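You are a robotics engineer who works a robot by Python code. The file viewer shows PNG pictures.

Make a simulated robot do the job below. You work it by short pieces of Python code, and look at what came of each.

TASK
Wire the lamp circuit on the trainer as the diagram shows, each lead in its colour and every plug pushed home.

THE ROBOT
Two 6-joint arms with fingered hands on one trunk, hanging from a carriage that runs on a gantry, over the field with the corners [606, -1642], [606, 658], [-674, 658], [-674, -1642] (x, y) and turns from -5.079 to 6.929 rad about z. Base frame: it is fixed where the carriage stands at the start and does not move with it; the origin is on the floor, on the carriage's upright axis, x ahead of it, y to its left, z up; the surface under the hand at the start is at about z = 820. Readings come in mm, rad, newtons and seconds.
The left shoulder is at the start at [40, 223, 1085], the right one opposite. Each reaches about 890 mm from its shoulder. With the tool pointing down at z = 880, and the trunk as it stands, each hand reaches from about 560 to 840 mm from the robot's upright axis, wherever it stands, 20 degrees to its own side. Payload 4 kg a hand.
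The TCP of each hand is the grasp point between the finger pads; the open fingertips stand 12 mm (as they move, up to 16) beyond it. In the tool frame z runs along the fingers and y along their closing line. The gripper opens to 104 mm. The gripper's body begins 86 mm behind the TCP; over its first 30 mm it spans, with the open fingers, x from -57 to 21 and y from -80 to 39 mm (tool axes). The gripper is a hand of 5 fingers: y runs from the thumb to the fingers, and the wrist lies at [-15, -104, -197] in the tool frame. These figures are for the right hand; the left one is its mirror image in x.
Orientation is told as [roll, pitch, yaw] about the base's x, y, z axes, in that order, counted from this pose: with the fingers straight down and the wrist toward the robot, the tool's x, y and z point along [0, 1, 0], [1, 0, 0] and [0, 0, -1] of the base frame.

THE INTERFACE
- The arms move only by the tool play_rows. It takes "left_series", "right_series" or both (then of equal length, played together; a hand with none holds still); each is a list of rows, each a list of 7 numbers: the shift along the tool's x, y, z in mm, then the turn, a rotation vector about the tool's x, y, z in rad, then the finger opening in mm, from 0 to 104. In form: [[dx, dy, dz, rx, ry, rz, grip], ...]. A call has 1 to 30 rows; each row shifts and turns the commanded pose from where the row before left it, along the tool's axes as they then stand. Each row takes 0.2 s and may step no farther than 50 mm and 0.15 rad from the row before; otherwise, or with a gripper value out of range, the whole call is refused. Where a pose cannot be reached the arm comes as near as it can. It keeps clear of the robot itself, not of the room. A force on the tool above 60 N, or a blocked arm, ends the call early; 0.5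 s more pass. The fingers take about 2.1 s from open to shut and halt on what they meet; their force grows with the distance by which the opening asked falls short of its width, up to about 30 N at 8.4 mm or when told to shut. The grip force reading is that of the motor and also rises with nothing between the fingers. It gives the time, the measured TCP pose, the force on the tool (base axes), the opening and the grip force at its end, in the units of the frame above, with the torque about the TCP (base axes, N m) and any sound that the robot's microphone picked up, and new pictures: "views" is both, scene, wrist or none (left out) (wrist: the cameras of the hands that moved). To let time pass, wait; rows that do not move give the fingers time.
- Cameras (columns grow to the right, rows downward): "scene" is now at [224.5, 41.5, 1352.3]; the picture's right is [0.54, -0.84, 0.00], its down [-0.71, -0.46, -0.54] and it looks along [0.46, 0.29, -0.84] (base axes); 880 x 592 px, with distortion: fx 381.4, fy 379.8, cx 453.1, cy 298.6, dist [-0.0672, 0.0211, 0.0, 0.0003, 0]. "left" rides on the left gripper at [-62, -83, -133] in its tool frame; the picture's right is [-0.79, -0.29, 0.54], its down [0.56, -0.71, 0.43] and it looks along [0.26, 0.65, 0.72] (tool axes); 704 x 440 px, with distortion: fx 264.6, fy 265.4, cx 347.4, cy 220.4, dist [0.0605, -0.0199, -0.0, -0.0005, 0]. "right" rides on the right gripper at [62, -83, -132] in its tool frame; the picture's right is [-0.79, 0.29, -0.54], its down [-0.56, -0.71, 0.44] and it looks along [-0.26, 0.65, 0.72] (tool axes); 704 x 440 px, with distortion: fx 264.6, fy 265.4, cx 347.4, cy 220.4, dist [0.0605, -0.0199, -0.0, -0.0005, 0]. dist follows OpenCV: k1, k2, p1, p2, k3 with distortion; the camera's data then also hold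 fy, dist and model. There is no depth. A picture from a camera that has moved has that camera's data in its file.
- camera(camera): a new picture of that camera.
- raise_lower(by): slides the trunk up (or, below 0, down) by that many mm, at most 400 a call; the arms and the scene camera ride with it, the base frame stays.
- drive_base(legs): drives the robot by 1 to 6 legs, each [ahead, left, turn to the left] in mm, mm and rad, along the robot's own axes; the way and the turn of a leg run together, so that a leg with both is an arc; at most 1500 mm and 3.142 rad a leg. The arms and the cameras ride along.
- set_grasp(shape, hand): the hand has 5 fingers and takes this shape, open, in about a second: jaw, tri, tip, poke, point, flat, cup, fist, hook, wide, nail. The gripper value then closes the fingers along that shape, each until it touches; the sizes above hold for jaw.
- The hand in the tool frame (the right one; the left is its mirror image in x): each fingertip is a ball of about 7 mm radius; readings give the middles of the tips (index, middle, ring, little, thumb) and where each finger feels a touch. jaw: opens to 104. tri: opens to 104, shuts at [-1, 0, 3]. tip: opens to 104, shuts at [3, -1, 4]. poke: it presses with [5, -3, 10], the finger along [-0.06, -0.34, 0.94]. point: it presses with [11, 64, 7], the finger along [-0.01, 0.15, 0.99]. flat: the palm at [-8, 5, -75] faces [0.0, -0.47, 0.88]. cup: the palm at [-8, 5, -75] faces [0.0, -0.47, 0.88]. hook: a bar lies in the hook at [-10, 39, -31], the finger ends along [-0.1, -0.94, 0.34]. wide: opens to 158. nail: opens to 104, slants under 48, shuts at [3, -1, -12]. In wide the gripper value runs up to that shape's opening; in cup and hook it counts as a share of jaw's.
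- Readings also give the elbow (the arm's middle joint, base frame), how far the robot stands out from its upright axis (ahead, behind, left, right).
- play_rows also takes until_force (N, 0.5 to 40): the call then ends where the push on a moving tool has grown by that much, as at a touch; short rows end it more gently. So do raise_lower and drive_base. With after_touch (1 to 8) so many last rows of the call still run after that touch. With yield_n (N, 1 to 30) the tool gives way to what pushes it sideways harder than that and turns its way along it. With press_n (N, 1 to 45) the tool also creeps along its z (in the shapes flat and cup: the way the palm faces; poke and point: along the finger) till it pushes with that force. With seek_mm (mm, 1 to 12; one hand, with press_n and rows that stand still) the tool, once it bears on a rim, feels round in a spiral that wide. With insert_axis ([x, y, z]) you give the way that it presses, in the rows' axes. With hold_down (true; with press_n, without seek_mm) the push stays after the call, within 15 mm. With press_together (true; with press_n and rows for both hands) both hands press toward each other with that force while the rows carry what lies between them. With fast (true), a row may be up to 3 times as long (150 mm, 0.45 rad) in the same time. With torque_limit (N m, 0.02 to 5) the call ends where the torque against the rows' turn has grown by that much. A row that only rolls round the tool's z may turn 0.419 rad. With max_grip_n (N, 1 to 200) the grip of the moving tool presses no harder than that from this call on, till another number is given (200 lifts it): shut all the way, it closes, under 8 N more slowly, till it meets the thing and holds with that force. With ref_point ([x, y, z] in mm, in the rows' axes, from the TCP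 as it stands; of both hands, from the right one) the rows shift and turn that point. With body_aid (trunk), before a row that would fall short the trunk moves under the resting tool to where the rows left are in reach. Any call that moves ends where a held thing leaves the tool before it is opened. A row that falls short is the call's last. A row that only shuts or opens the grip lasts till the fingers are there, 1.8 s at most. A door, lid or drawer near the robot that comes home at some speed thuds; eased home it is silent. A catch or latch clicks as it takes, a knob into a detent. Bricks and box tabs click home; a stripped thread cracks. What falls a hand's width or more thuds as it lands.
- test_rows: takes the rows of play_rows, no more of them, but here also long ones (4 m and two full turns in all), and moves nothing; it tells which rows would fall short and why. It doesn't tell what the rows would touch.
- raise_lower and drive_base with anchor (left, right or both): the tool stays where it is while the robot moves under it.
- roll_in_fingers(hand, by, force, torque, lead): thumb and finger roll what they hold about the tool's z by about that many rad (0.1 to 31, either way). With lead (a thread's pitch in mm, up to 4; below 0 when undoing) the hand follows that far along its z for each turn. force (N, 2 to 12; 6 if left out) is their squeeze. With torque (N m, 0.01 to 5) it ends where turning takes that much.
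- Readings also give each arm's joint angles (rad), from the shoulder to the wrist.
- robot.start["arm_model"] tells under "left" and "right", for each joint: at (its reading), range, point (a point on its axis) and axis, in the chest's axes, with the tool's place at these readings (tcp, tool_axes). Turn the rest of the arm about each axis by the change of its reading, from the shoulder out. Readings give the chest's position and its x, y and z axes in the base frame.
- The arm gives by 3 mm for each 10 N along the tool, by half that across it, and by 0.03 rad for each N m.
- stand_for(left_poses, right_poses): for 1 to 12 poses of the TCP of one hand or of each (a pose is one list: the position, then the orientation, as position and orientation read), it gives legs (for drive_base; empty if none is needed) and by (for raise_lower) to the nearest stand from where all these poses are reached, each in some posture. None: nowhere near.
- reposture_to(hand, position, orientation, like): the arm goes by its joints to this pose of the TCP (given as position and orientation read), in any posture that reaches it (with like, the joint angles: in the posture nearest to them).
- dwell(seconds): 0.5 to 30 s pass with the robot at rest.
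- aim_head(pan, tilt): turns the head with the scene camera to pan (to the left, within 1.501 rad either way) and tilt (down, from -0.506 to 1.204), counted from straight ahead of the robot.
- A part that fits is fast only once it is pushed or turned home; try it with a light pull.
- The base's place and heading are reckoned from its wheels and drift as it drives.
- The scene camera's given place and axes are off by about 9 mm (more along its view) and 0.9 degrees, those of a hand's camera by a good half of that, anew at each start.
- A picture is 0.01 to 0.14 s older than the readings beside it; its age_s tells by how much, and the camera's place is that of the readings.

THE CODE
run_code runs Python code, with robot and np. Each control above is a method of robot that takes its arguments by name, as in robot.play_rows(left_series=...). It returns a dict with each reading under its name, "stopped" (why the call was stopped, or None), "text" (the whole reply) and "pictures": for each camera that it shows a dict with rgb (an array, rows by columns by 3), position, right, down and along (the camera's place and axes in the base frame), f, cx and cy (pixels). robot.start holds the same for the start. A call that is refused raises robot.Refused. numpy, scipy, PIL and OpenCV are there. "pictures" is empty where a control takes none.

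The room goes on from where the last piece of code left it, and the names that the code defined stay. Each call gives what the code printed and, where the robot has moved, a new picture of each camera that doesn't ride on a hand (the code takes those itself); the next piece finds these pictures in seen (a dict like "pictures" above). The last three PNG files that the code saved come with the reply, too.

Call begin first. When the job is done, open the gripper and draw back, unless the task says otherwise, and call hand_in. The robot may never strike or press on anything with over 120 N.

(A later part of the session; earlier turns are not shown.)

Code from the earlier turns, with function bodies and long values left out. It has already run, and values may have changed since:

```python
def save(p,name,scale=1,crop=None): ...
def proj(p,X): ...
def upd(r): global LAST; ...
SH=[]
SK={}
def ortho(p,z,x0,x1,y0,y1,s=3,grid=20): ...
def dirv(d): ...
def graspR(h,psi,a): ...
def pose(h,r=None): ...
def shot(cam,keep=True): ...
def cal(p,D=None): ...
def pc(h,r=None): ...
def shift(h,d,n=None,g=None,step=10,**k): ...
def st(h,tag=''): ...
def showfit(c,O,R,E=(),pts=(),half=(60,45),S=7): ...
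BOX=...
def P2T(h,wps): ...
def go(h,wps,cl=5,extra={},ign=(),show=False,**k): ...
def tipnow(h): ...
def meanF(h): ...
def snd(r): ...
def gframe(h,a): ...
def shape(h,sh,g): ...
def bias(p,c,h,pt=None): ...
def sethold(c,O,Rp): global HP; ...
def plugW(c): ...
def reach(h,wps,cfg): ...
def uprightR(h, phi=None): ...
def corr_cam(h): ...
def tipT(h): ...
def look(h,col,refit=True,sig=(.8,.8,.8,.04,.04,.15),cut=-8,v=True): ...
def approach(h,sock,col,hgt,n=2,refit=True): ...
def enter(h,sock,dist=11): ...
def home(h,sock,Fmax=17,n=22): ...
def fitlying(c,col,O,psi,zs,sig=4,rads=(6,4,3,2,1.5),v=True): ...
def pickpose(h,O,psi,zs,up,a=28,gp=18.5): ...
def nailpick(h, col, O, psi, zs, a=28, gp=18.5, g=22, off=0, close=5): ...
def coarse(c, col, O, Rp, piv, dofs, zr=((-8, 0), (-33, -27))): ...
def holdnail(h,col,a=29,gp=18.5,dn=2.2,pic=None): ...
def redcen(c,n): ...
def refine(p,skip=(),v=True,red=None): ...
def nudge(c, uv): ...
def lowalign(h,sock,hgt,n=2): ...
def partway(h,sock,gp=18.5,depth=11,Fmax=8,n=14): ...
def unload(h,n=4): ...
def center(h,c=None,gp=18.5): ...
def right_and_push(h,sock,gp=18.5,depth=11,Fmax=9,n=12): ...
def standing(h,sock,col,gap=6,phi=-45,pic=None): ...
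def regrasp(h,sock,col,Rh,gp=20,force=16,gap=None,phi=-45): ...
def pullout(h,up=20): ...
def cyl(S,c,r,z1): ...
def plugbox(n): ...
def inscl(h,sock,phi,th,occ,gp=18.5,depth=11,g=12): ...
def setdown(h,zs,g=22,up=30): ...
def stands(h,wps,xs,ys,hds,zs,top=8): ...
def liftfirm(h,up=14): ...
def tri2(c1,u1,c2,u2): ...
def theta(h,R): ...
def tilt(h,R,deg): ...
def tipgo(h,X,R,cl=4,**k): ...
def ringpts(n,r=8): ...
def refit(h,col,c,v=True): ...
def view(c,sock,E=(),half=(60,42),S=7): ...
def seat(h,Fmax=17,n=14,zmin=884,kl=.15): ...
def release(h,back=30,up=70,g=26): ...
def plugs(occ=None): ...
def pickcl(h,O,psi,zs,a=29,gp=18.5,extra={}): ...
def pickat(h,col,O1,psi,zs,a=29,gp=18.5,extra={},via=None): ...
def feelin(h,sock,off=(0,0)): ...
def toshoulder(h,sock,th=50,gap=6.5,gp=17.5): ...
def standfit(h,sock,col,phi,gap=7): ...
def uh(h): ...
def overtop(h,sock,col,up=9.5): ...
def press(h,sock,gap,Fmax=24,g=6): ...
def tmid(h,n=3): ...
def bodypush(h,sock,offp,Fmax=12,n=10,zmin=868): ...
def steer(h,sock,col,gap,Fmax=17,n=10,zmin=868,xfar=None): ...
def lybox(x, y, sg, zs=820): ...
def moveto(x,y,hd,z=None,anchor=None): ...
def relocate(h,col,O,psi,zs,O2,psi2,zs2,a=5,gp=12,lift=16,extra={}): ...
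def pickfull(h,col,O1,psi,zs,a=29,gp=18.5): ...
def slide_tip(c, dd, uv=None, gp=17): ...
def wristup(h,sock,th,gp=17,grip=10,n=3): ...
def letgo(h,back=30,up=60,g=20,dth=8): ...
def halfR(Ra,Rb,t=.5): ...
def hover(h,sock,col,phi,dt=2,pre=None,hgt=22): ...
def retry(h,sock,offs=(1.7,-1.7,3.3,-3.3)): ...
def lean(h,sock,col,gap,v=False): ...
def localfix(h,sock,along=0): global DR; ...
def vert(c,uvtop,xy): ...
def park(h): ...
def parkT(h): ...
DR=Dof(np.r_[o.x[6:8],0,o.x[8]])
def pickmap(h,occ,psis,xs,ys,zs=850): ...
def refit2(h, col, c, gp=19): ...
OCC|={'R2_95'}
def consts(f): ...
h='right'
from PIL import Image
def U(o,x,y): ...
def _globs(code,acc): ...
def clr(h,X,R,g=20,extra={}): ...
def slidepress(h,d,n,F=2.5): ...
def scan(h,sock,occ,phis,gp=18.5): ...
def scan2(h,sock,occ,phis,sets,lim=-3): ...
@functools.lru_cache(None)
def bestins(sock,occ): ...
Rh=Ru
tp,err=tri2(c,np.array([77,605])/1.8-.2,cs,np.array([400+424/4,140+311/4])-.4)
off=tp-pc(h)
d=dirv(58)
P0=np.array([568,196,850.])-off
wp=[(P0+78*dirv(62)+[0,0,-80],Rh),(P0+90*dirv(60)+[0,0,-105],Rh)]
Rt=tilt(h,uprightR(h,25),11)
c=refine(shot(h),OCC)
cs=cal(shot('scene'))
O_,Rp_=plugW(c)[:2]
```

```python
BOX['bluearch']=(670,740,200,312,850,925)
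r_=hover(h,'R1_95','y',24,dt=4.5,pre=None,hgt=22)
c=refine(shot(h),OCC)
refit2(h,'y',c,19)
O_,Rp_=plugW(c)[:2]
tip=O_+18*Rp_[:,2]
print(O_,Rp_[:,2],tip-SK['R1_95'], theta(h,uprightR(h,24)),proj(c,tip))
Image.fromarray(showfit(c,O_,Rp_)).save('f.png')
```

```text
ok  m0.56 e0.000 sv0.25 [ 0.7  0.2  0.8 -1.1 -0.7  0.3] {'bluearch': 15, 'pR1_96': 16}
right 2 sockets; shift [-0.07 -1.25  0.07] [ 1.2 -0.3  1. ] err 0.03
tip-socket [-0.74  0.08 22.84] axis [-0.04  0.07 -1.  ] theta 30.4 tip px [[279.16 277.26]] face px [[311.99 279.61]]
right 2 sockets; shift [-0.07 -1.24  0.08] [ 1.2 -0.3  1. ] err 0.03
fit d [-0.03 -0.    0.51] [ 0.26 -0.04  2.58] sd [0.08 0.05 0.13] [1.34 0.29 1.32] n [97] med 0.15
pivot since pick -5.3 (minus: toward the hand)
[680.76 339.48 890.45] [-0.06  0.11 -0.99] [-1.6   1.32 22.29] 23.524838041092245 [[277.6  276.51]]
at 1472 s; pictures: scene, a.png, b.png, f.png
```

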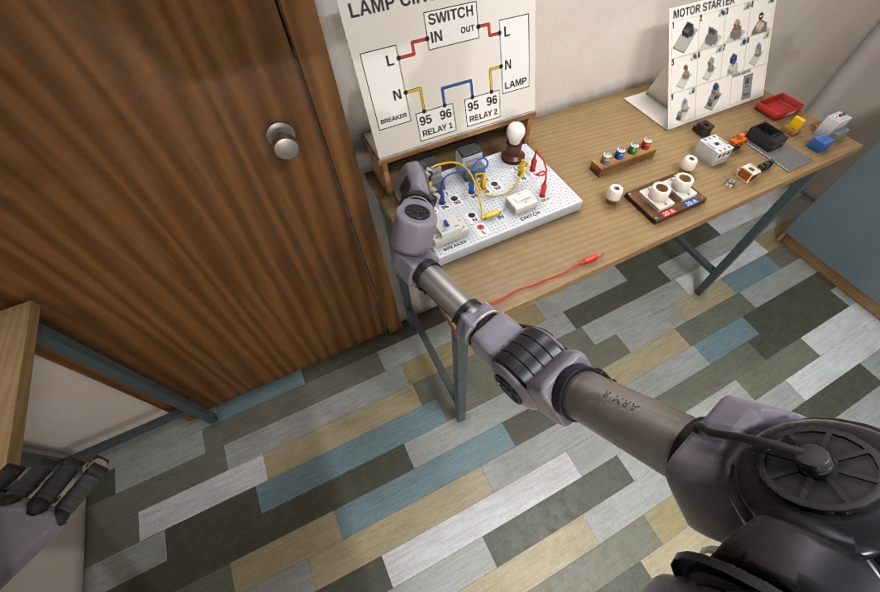

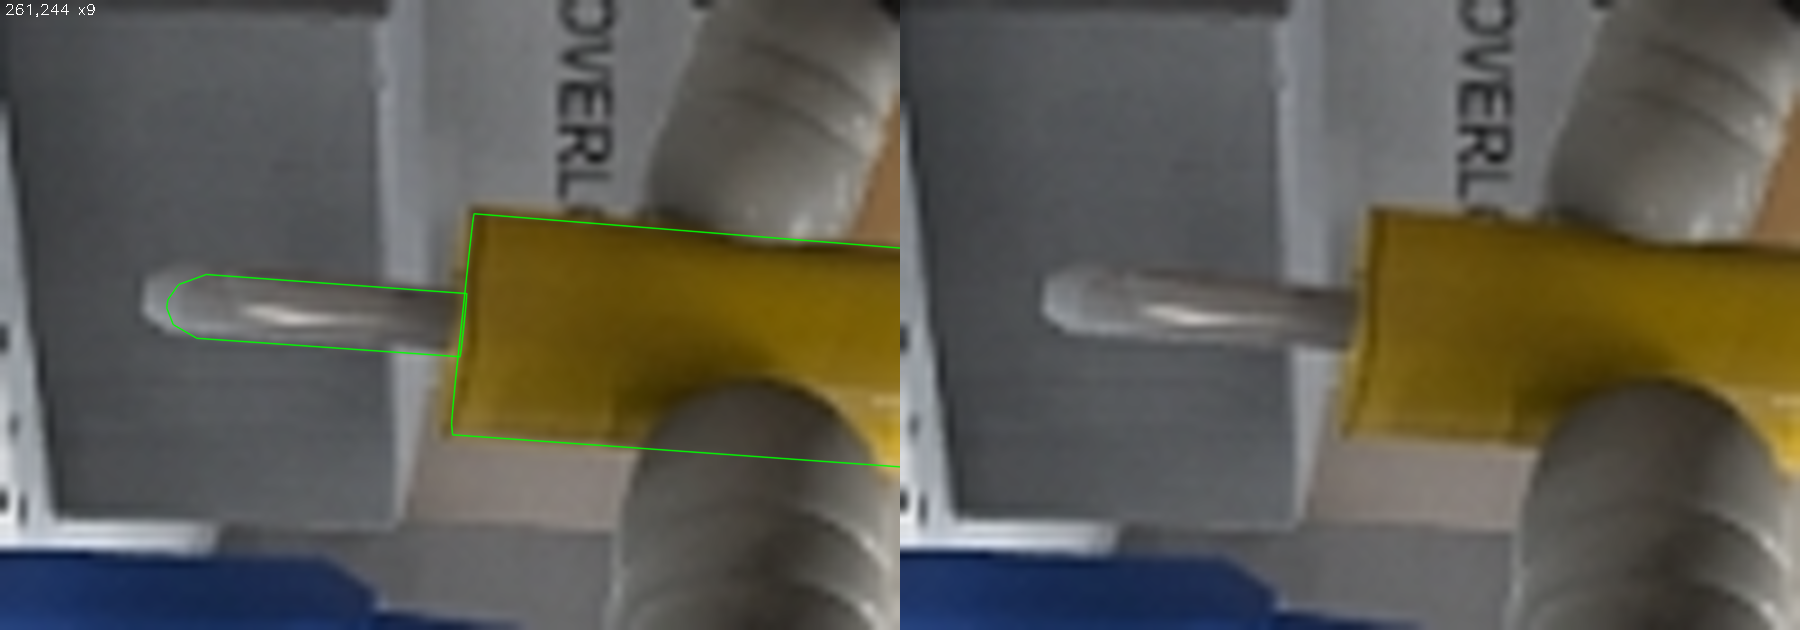

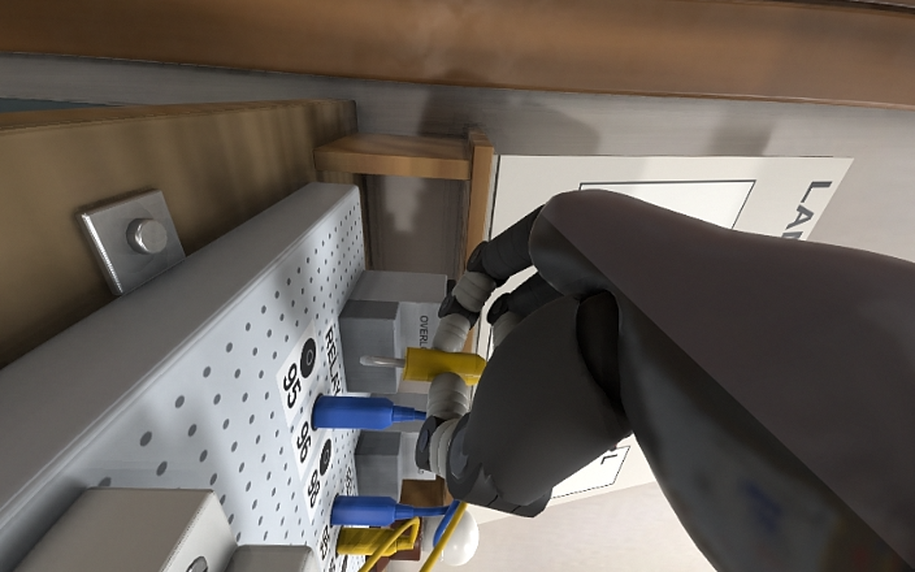

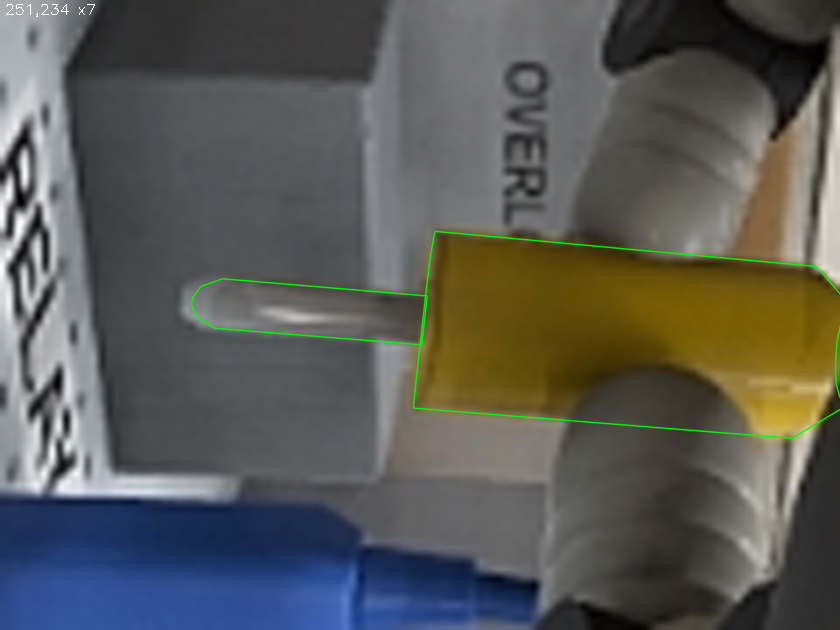

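```python
dz=feelin(h,'R1_95'); print(dz)
```

```text
tip-socket [-1.58  1.3  22.49]
tip-socket [ 0.9   0.37 12.01]
tip-socket [ 0.89  0.36 12.01]
tip-socket [-0.74  0.33  5.13]
tip-socket [-0.26 -0.88  4.21]
tip-socket [ 0.57 -0.34  4.13]
 pc [681.47 338.42 885.54] F [ 0.2  0.  -0.5] g 4.8 18.2 tips [[689.8, 341.7, 885.5], [669.9, 333.2, 885.4]] touch [(0, [686.2, 339.8, 884.7]), (4, [675.2, 335.3, 885.9])] stopped in row 9 (right hand): the force on the tool changed by as much as was asked; the commanded pose now lies on the row's line, as far along as the tool got 
after: tip-socket [-1.12 -0.97  0.43]
0.4266476141988278
at 1480 s; pictures: scene, a.png
```

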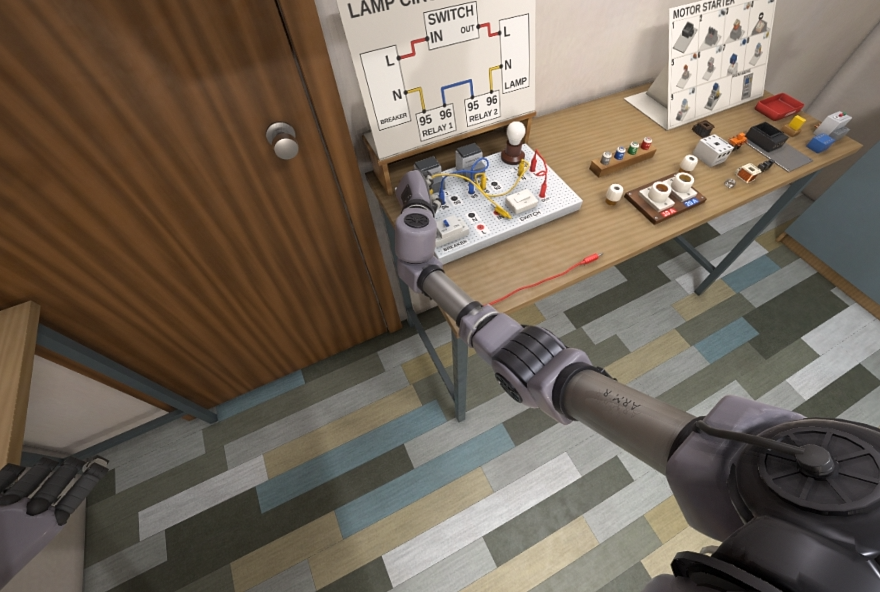

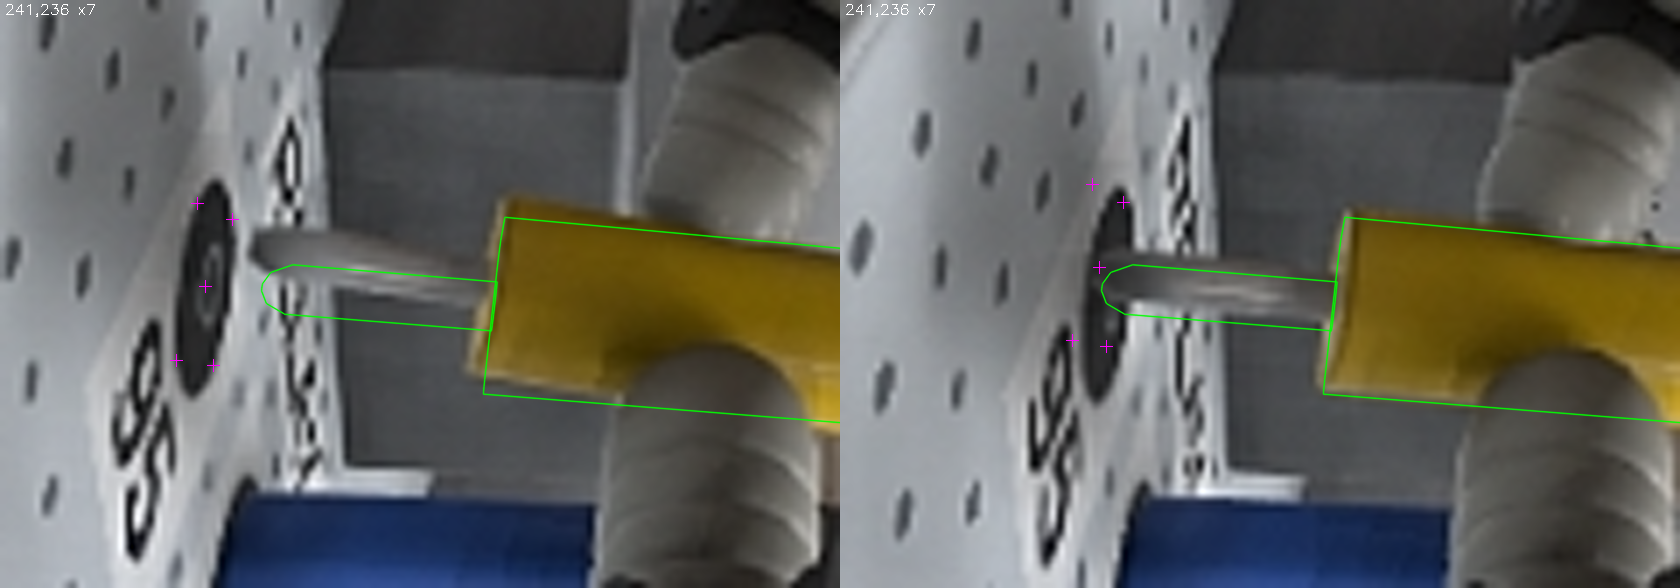

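```python
shift(h,[0,0,5],step=2); upd(robot.dwell(seconds=.7)); st(h)
c=refine(shot(h),OCC); cs=cal(shot('scene'))
refit2(h,'y',c,19)
O_,Rp_=plugW(c)[:2]
tip=O_+18*Rp_[:,2]
print(O_,Rp_[:,2],tip-SK['R1_95'], theta(h,uprightR(h,24)),proj(c,tip))
Image.fromarray(view(c,'R1_95')).save('f.png')
save(cs,'s.png',scale=5,crop=(400,140,590,280))
```

```text
pc [682.48 338.03 889.92] F [-0.08  0.29 -0.16] g 5.0 13.7 tips [[690.8, 341.3, 889.9], [670.9, 332.8, 889.8]] touch [(0, [686.7, 339.9, 890.4]), (4, [675.6, 335.6, 889.6])]  
right 1 sockets; shift [-0.66 -0.34 -0.08] [ 0.6 -1.1  0.4] err 0.02
fit d [-0.16 -0.   -0.27] [ -4.24   2.13 -17.9 ] sd [0.1  0.05 0.17] [1.64 0.96 1.78] n [95] med 0.12
pivot since pick -4.9 (minus: toward the hand)
[684.26 338.13 872.47] [-0.02  0.11 -0.99] [2.6  0.09 4.29] 24.127364916534006 [[278.59 274.61]]
at 1482 s; pictures: scene, f.png, s.png
```

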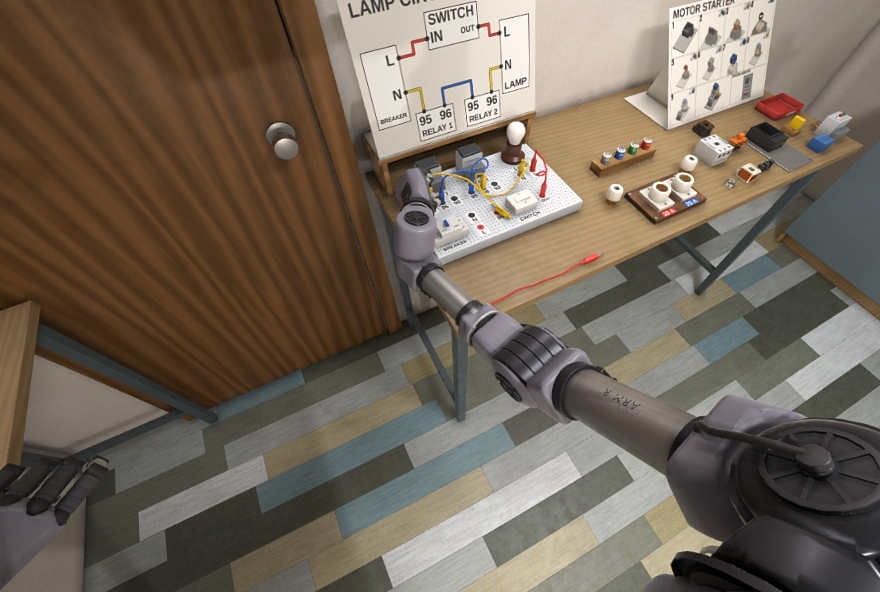

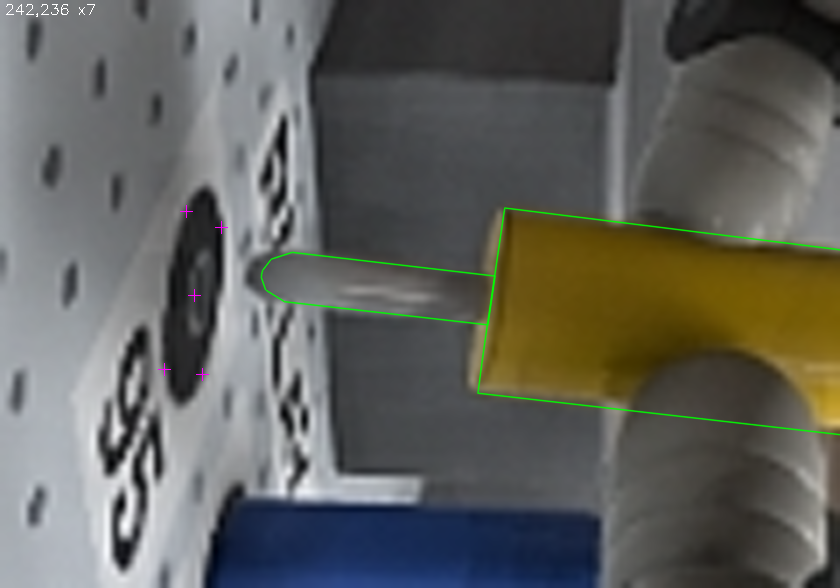

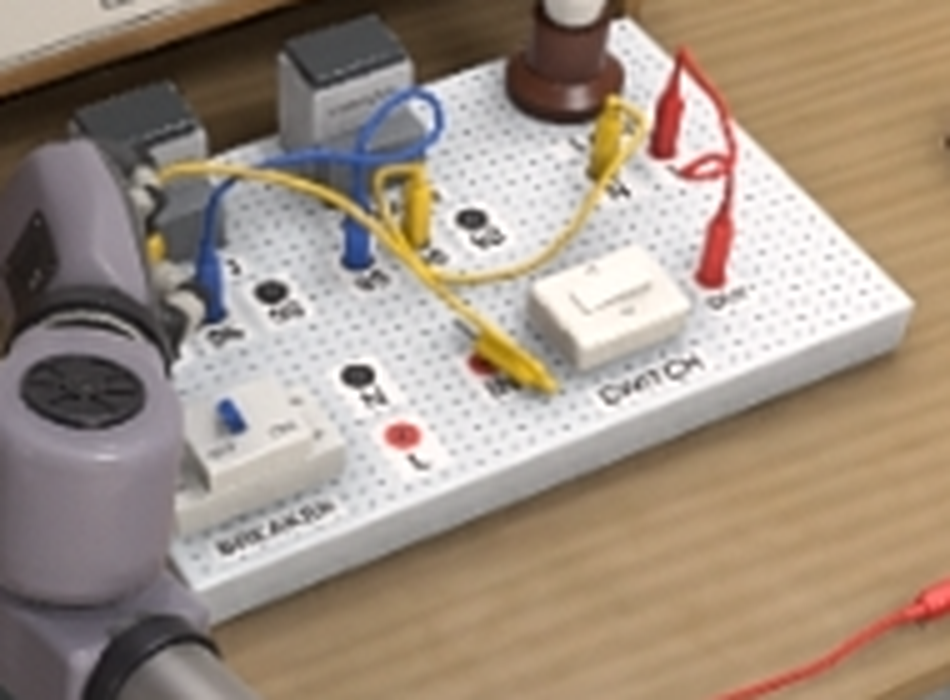

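```python
dz=feelin(h,'R1_95'); print(dz)
```

```text
tip-socket [2.61 0.06 4.44]
tip-socket [-0.43  0.07  4.74]
 pc [681.27 338.42 885.34] F [-0.3  0.1  0.6] g 5.1 17.9 tips [[689.6, 341.7, 885.3], [669.7, 333.2, 885.2]] touch [(0, [686.0, 340.2, 883.6]), (4, [674.4, 335.0, 885.8])] stopped in row 11 (right hand): the force on the tool changed by as much as was asked; the commanded pose now lies on the row's line, as far along as the tool got 
after: tip-socket [-0.96 -1.29  0.35]
0.35234444326715675
at 1486 s; pictures: scene, a.png
```

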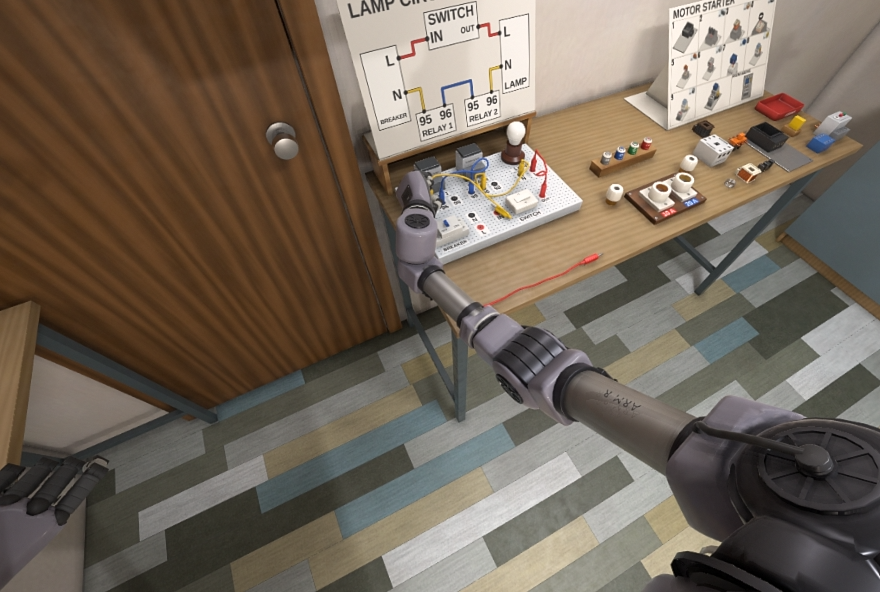

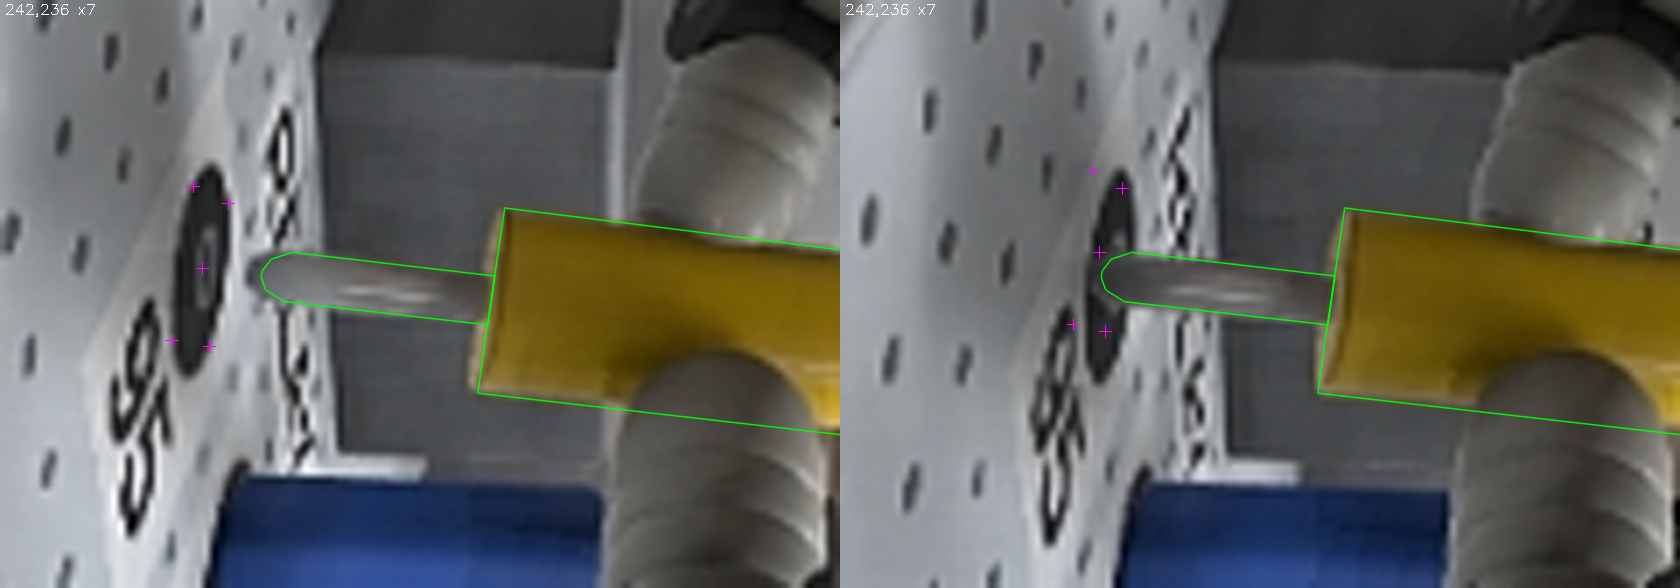

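```python
out=retry(h,'R1_95',offs=(2.0,3.6,-1.7)); print(out)
```

```text
--- offset 2.0
tip-socket [-0.95  0.38  3.89]
tip-socket [ 2.15 -1.37  4.33]
 pc [682.18 334.73 884.82] F [-0.1 -0.7 -0.1] g 4.9 18.2 tips [[690.5, 338.0, 884.8], [671.1, 329.4, 885.0]] touch [(0, [686.7, 336.4, 883.0]), (4, [675.3, 330.9, 884.4])] stopped in row 9 (right hand): the force on the tool changed by as much as was asked; the commanded pose now lies on the row's line, as far along as the tool got 
after: tip-socket [ 0.64 -3.27 -0.75]
--- offset 3.6
tip-socket [ 4.01 -2.75  3.9 ]
tip-socket [ 1.96 -1.45  4.11]
tip-socket [ 2.22 -3.04  3.76]
tip-socket [ 3.54 -2.53  3.84]
 pc [684.68 334.33 880.42] F [-0.3 -0.1  1.7] g 4.8 19.9 tips [[693.0, 337.6, 880.4], [673.6, 329.0, 880.6]] touch [(0, [689.8, 335.8, 879.0]), (4, [677.8, 330.7, 879.7])] stopped in row 13 (right hand): the force on the tool changed by as much as was asked; the commanded pose now lies on the row's line, as far along as the tool got 
after: tip-socket [ 2.88 -4.18 -3.68]
3.6
at 1498 s; pictures: scene, a.png
```

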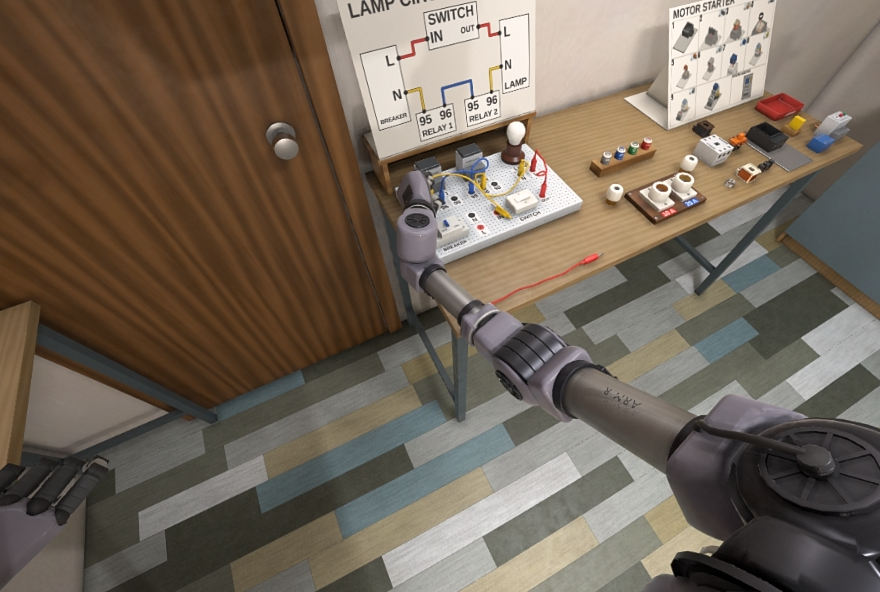

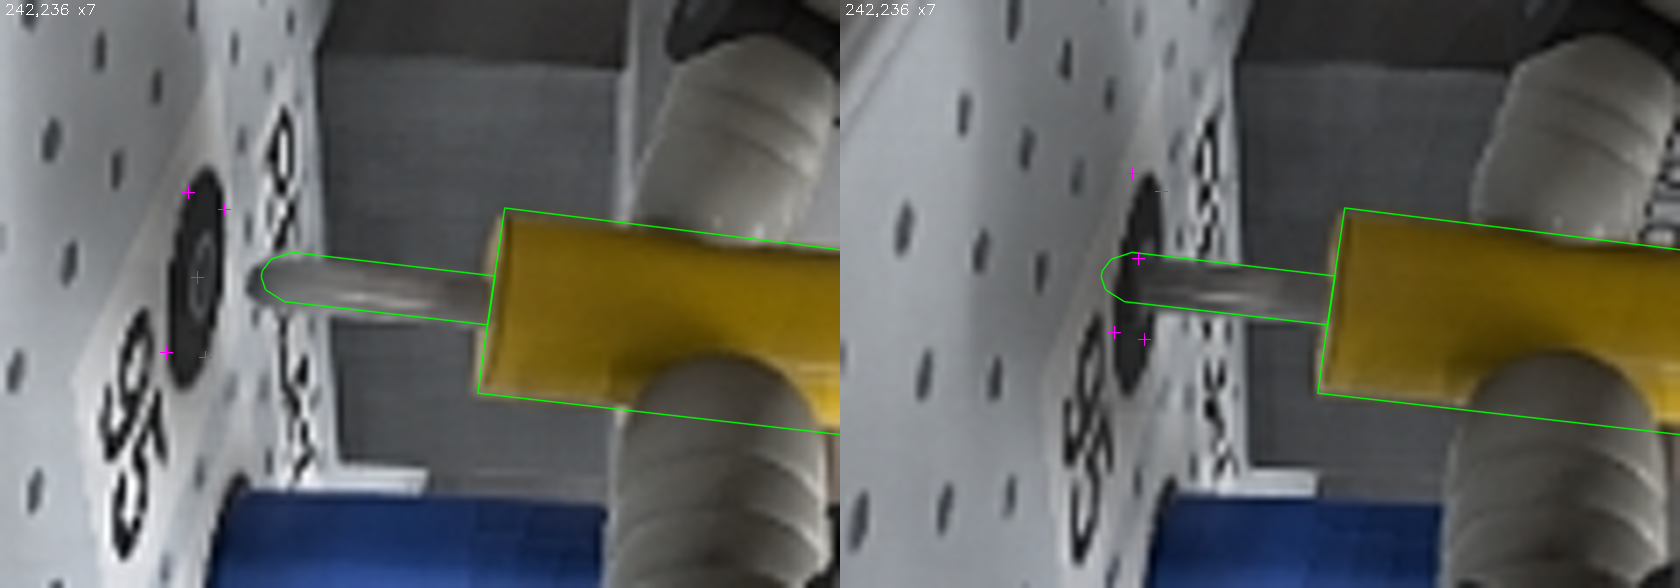

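```python
def fixfrom(p):
    c1=refine(p,OCC); c0_=cal(p)
    b=plugW(c1)[0]-plugW(c0_)[0]; b[2]=0
    a0=pc(h).copy(); DR[1]=DR[1]+b; print('fix',b,pc(h)-a0)
for k in (-1,-2,-3): 
    cc=refine(SH[k],OCC); print(k,SH[k]['position'],plugW(cc)[0]-plugW(cal(SH[k]))[0])
```

```text
right no sockets
-1 [563.3 435.7 873.5] [0. 0. 0.]
right 1 sockets; shift [-0.02 -1.25  0.13] [1.6 0.  0.4] err 0.02
-2 [563.2 436.3 881.1] [ 0.88  1.2  -0.1 ]
right 1 sockets; shift [ 0.39 -1.43  0.25] [1.7 0.9 0.3] err 0.02
-3 [561.8 435.9 880.3] [1.1  1.34 0.43]
at 1498 s; pictures: none, as the robot has not moved
```

```python
fixfrom(SH[-2])
wristup(h,'R1_95',36,19,grip=14)
e,gap,inf=lean(h,'R1_95','y',12)
print(e,gap); st(h)
c=shot(h); save(c,'r.png',scale=5,crop=(240,210,420,340))
```

```text
right 1 sockets; shift [-0.02 -1.25  0.13] [1.6 0.  0.4] err 0.02
fix [0.88 1.2  0.  ] [0.88 1.2  0.  ]
   [-0.9  0.1 31.4] th 32 [ 1.  -0.6  0.8] 4.6 
   [ 1.8  0.  29.6] th 34 [ 1.5 -0.2  3.2] 3.9 
   [ 2.6  0.7 28.1] th 36 [ 3.2 -0.2  4.7] 4.0 
1.5190934677162484 12.340119823278428
 pc [683.06 343.83 877.33] F [ 3.32 -0.31  4.  ] g 2.8 29.8 tips [[691.9, 347.9, 875.6], [673.2, 336.9, 879.9]] touch [(0, [689.9, 343.1, 875.3]), (4, [678.4, 337.0, 876.6])]
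at 1505 s; pictures: scene, r.png
```

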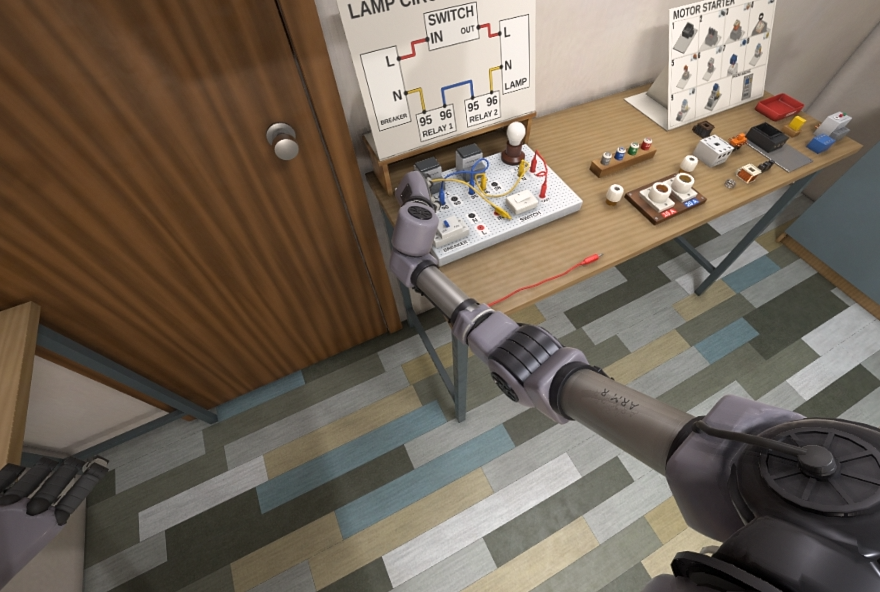

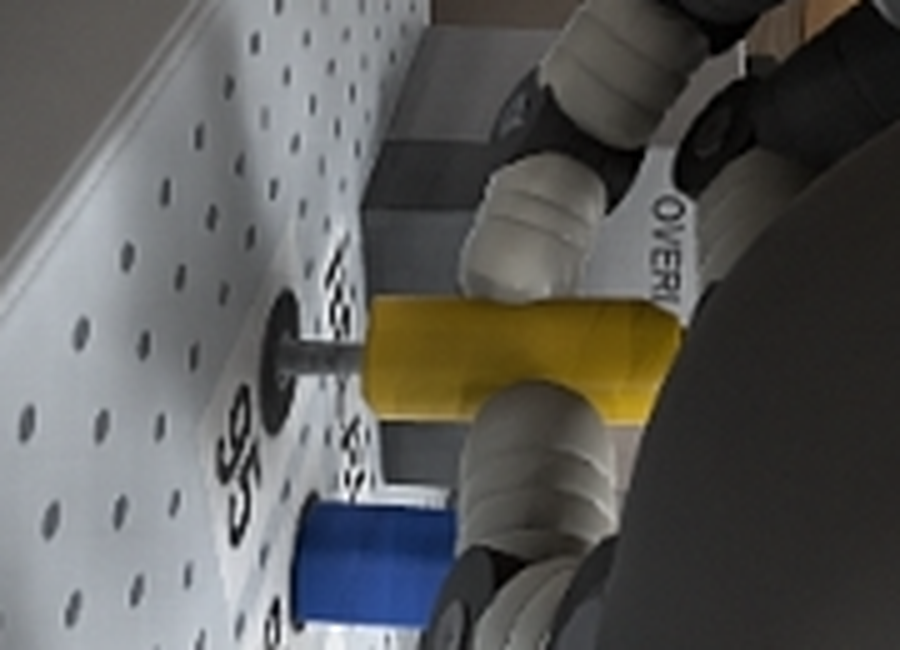

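```python
out=steer(h,'R1_95','y',gap,Fmax=15,n=16,zmin=861)
st(h)
c=shot(h); save(c,'r.png',scale=5,crop=(240,210,420,340))
```

```text
lean 1.6 gap 12.3 -> [-0.1  4.2 27.7] Fu 4.3 Ffar 0.9 Fz 2.9 2.5 30.4 
  lean 0.5 gap 10.5 -> [-1.8  2.5 25.6] Fu 4.3 Ffar 0.4 Fz 3.0 2.5 30.2 
  lean -0.0 gap 8.6 -> [-0.4  3.2 24.4] Fu 4.1 Ffar 0.7 Fz 2.8 2.5 30.3 
  lean 0.2 gap 7.3 -> [-0.4  2.9 23.9] Fu 3.7 Ffar 0.4 Fz 4.0 2.5 30.0 
  lean -0.0 gap 7.9 -> [-0.2  2.4 22.7] Fu 3.9 Ffar -0.0 Fz 5.4 2.5 29.8 
  lean -0.1 gap 6.8 -> [-0.1  2.6 22.3] Fu 4.2 Ffar 0.1 Fz 7.0 2.5 29.9 
  lean 0.2 gap 6.8 -> [ 0.7  2.7 21.3] Fu 3.3 Ffar 0.8 Fz 8.0 2.5 30.3 
  lean 0.5 gap 6.3 -> [ 0.7  2.6 20.4] Fu 1.6 Ffar -0.1 Fz 10.2 2.5 30.3 
  lean 0.9 gap 5.7 -> [ 0.5  2.5 20.3] Fu 4.0 Ffar 0.2 Fz 10.1 2.5 30.0 
  lean 0.7 gap 5.7 -> [-0.5  2.4 19.8] Fu 2.7 Ffar 0.4 Fz 12.1 3.0 29.6 
  lean 0.7 gap 6.1 -> [-0.3  1.6 17. ] Fu 4.7 Ffar 0.8 Fz 9.1 2.7 30.0 
  lean 0.4 gap 0.9 -> [-0.7  0.7 15.1] Fu 6.3 Ffar 0.4 Fz 8.4 2.7 29.8 ['heard: snap']
  lean -0.0 gap 2.9 -> [-0.5  0.8 14.9] Fu 5.4 Ffar -0.5 Fz 11.3 2.7 29.6 
end lean -0.0 gap 2.8
 pc [680.74 340.82 865.21] F [ 4.72  2.7  11.3 ] g 2.7 29.6 tips [[689.3, 344.1, 863.2], [671.4, 334.3, 869.6]] touch [(0, [687.4, 341.2, 861.4]), (4, [675.6, 335.1, 867.5])]
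at 1523 s; pictures: scene, r.png
```

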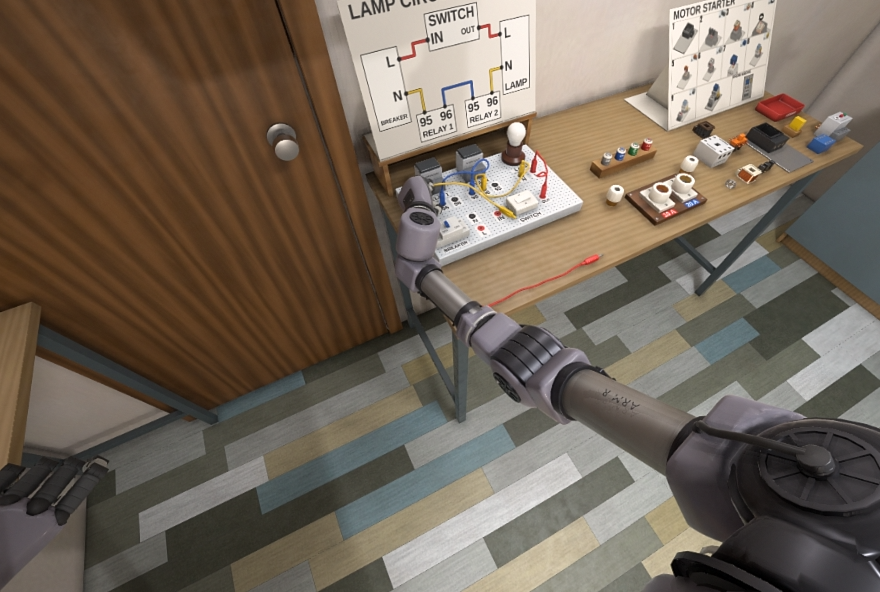

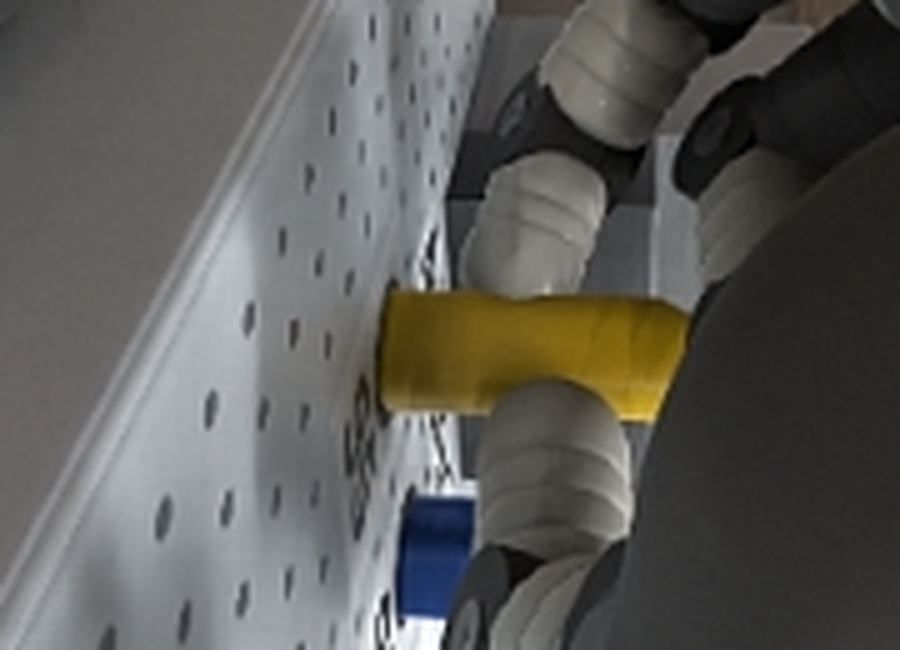

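```python
Ra=pose(h)[1]; u_=uh(h); far=np.cross(u_,[0,0,1]); ok=True
for b,up,dt in ((0,0,0),(0,5,8),(15,10,8),(28,14,8),(28,60,8)):
    d_=clr(h,pc(h)-far*b+[0,0,up],tilt(h,Ra,dt)); print(b,up,d_)
    if min([v for k,v in d_.items() if k in('lever','brk','brk2','r1a','r1b','pR1_96')]+[99])<4: ok=False
if ok:
    letgo(h,back=28,up=80,g=20,dth=8)
    OCC.add('R1_95')
    upd(robot.dwell(seconds=.5))
    c=shot(h); cs=shot('scene'); save(c,'r.png',scale=1.8); save(cs,'s.png',scale=5,crop=(400,140,590,280))
```

```text
0 0 {'board': 5, 'brk2': 10, 'brk': 13, 'r1a': 13, 'pR1_96': 13, 'bluearch': 15, 'lever': 21, 'r1b': 24}
0 5 {'bluearch': 8, 'board': 11, 'r1a': 12, 'brk2': 13, 'pR1_96': 13, 'brk': 18, 'lever': 23, 'r1b': 23}
15 10 {'brk2': 9, 'board': 16, 'brk': 17, 'lever': 18, 'bluearch': 23}
28 14 {'brk2': 8, 'brk': 16, 'lever': 18, 'board': 20}
28 60 {}
open pc [679.84 342.42 867.81] F [-0.55  0.89  0.37] g 20.9 0.0 tips [[696.8, 349.4, 868.4], [663.1, 335.6, 867.0]] touch None  
1 pc [675.44 346.04 864.34] F [-0.09  0.19 -0.36] g 20.9 0.0 tips [[692.4, 353.0, 864.8], [658.7, 339.2, 863.6]] touch None  
away [] pc [666.69 366.75 958.55] F [-0.3  1.1  0.4] g 20.9 0.1 tips [[683.7, 373.6, 958.8], [649.9, 360.1, 958.0]] touch None
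at 1537 s; pictures: scene, r.png, s.png
```

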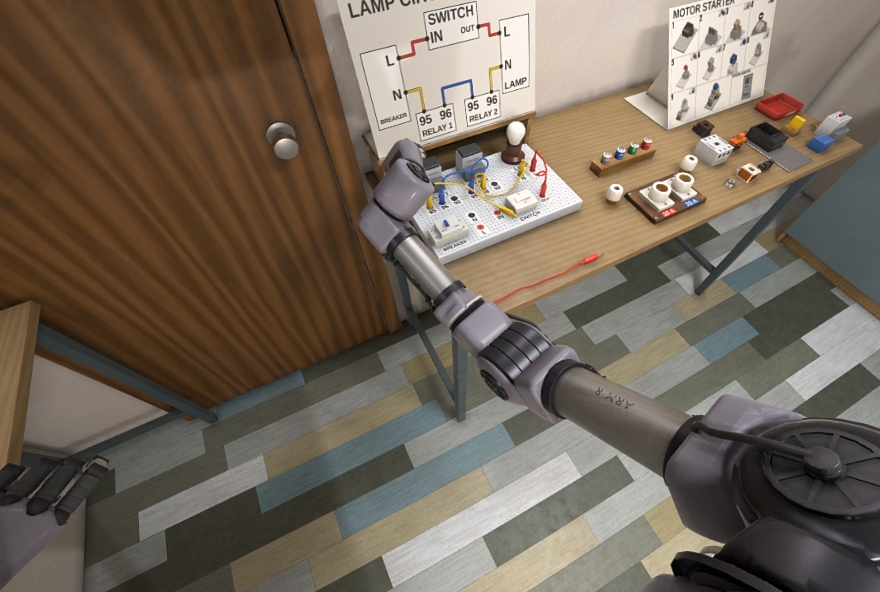

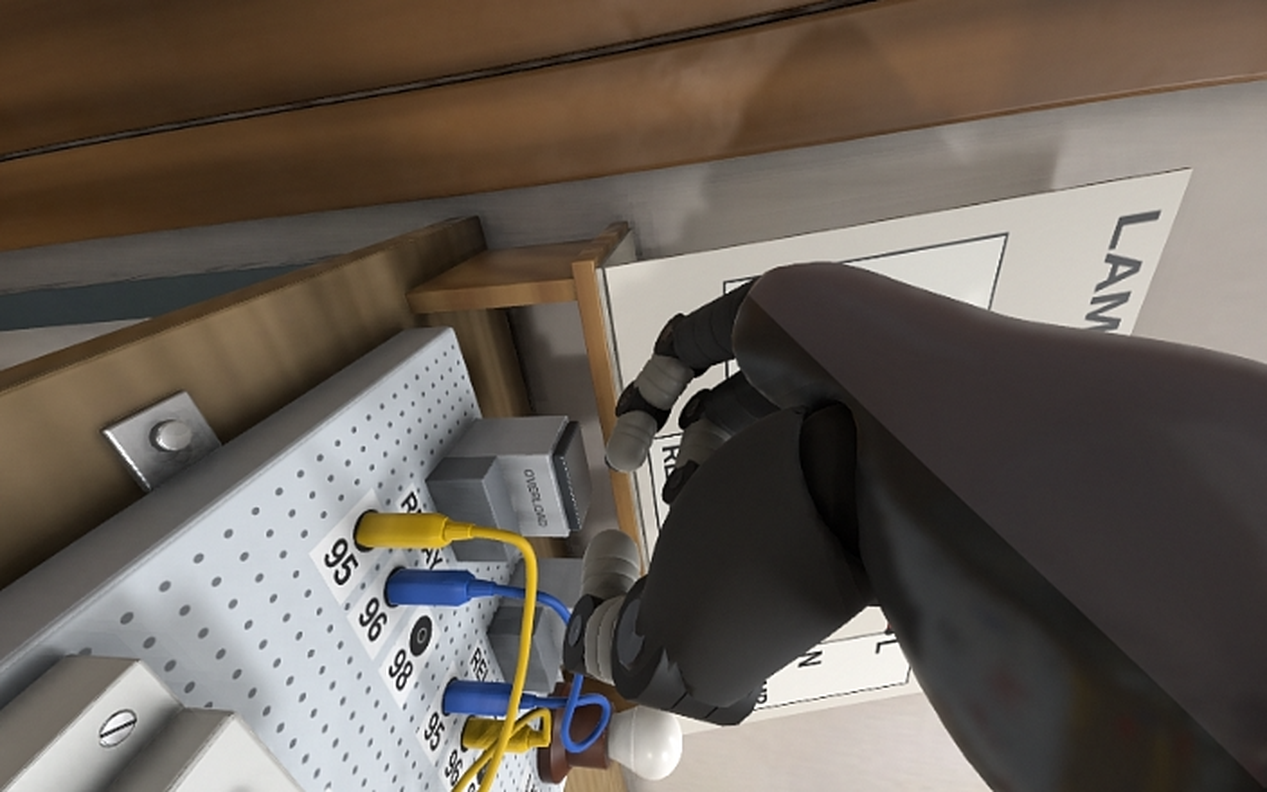

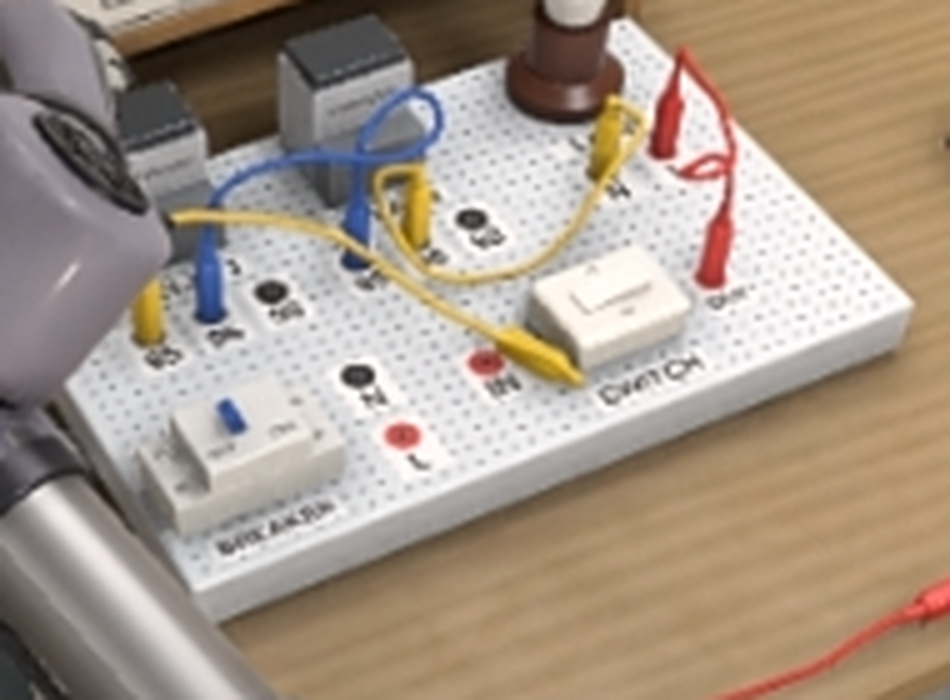

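```python
BOX['yarch']=(620,700,240,345,850,925)
Rv=graspR(h,90,-25)
go(h,P2T(h,[(pc(h)+[-20,0,45],pose(h)[1]),(np.array([630,250,1010.]),halfR(pose(h)[1],Rv,.6)),(np.array([625,150,1010.]),Rv)]),cl=8,extra=plugs(),step=25,astep=.1,show=True)
upd(robot.dwell(seconds=.5))
cs=shot('scene'); c=shot(h)
save(cal(c),'r.png',scale=1.8)
c=refine(c,OCC)
Image.fromarray(ortho(c,856,520,720,120,380,s=4)).save('o.png')
```

```text
ok  m0.51 e0.000 sv0.41 [ 0.7  0.1  1.3 -0.6 -1.1 -0.2] {}
ok  m0.56 e0.000 sv0.46 [ 0.7  0.4  1.3 -0.3 -1.3 -0. ] {}
ok  m0.64 e0.000 sv0.42 [ 0.8  0.6  1.2 -0.1 -1.4  0.1] {}
right 2 sockets; shift [0.27 0.31 0.06] [-2.2  0.9  0.2] err 0.06
at 1542 s; pictures: scene, r.png, o.png
```

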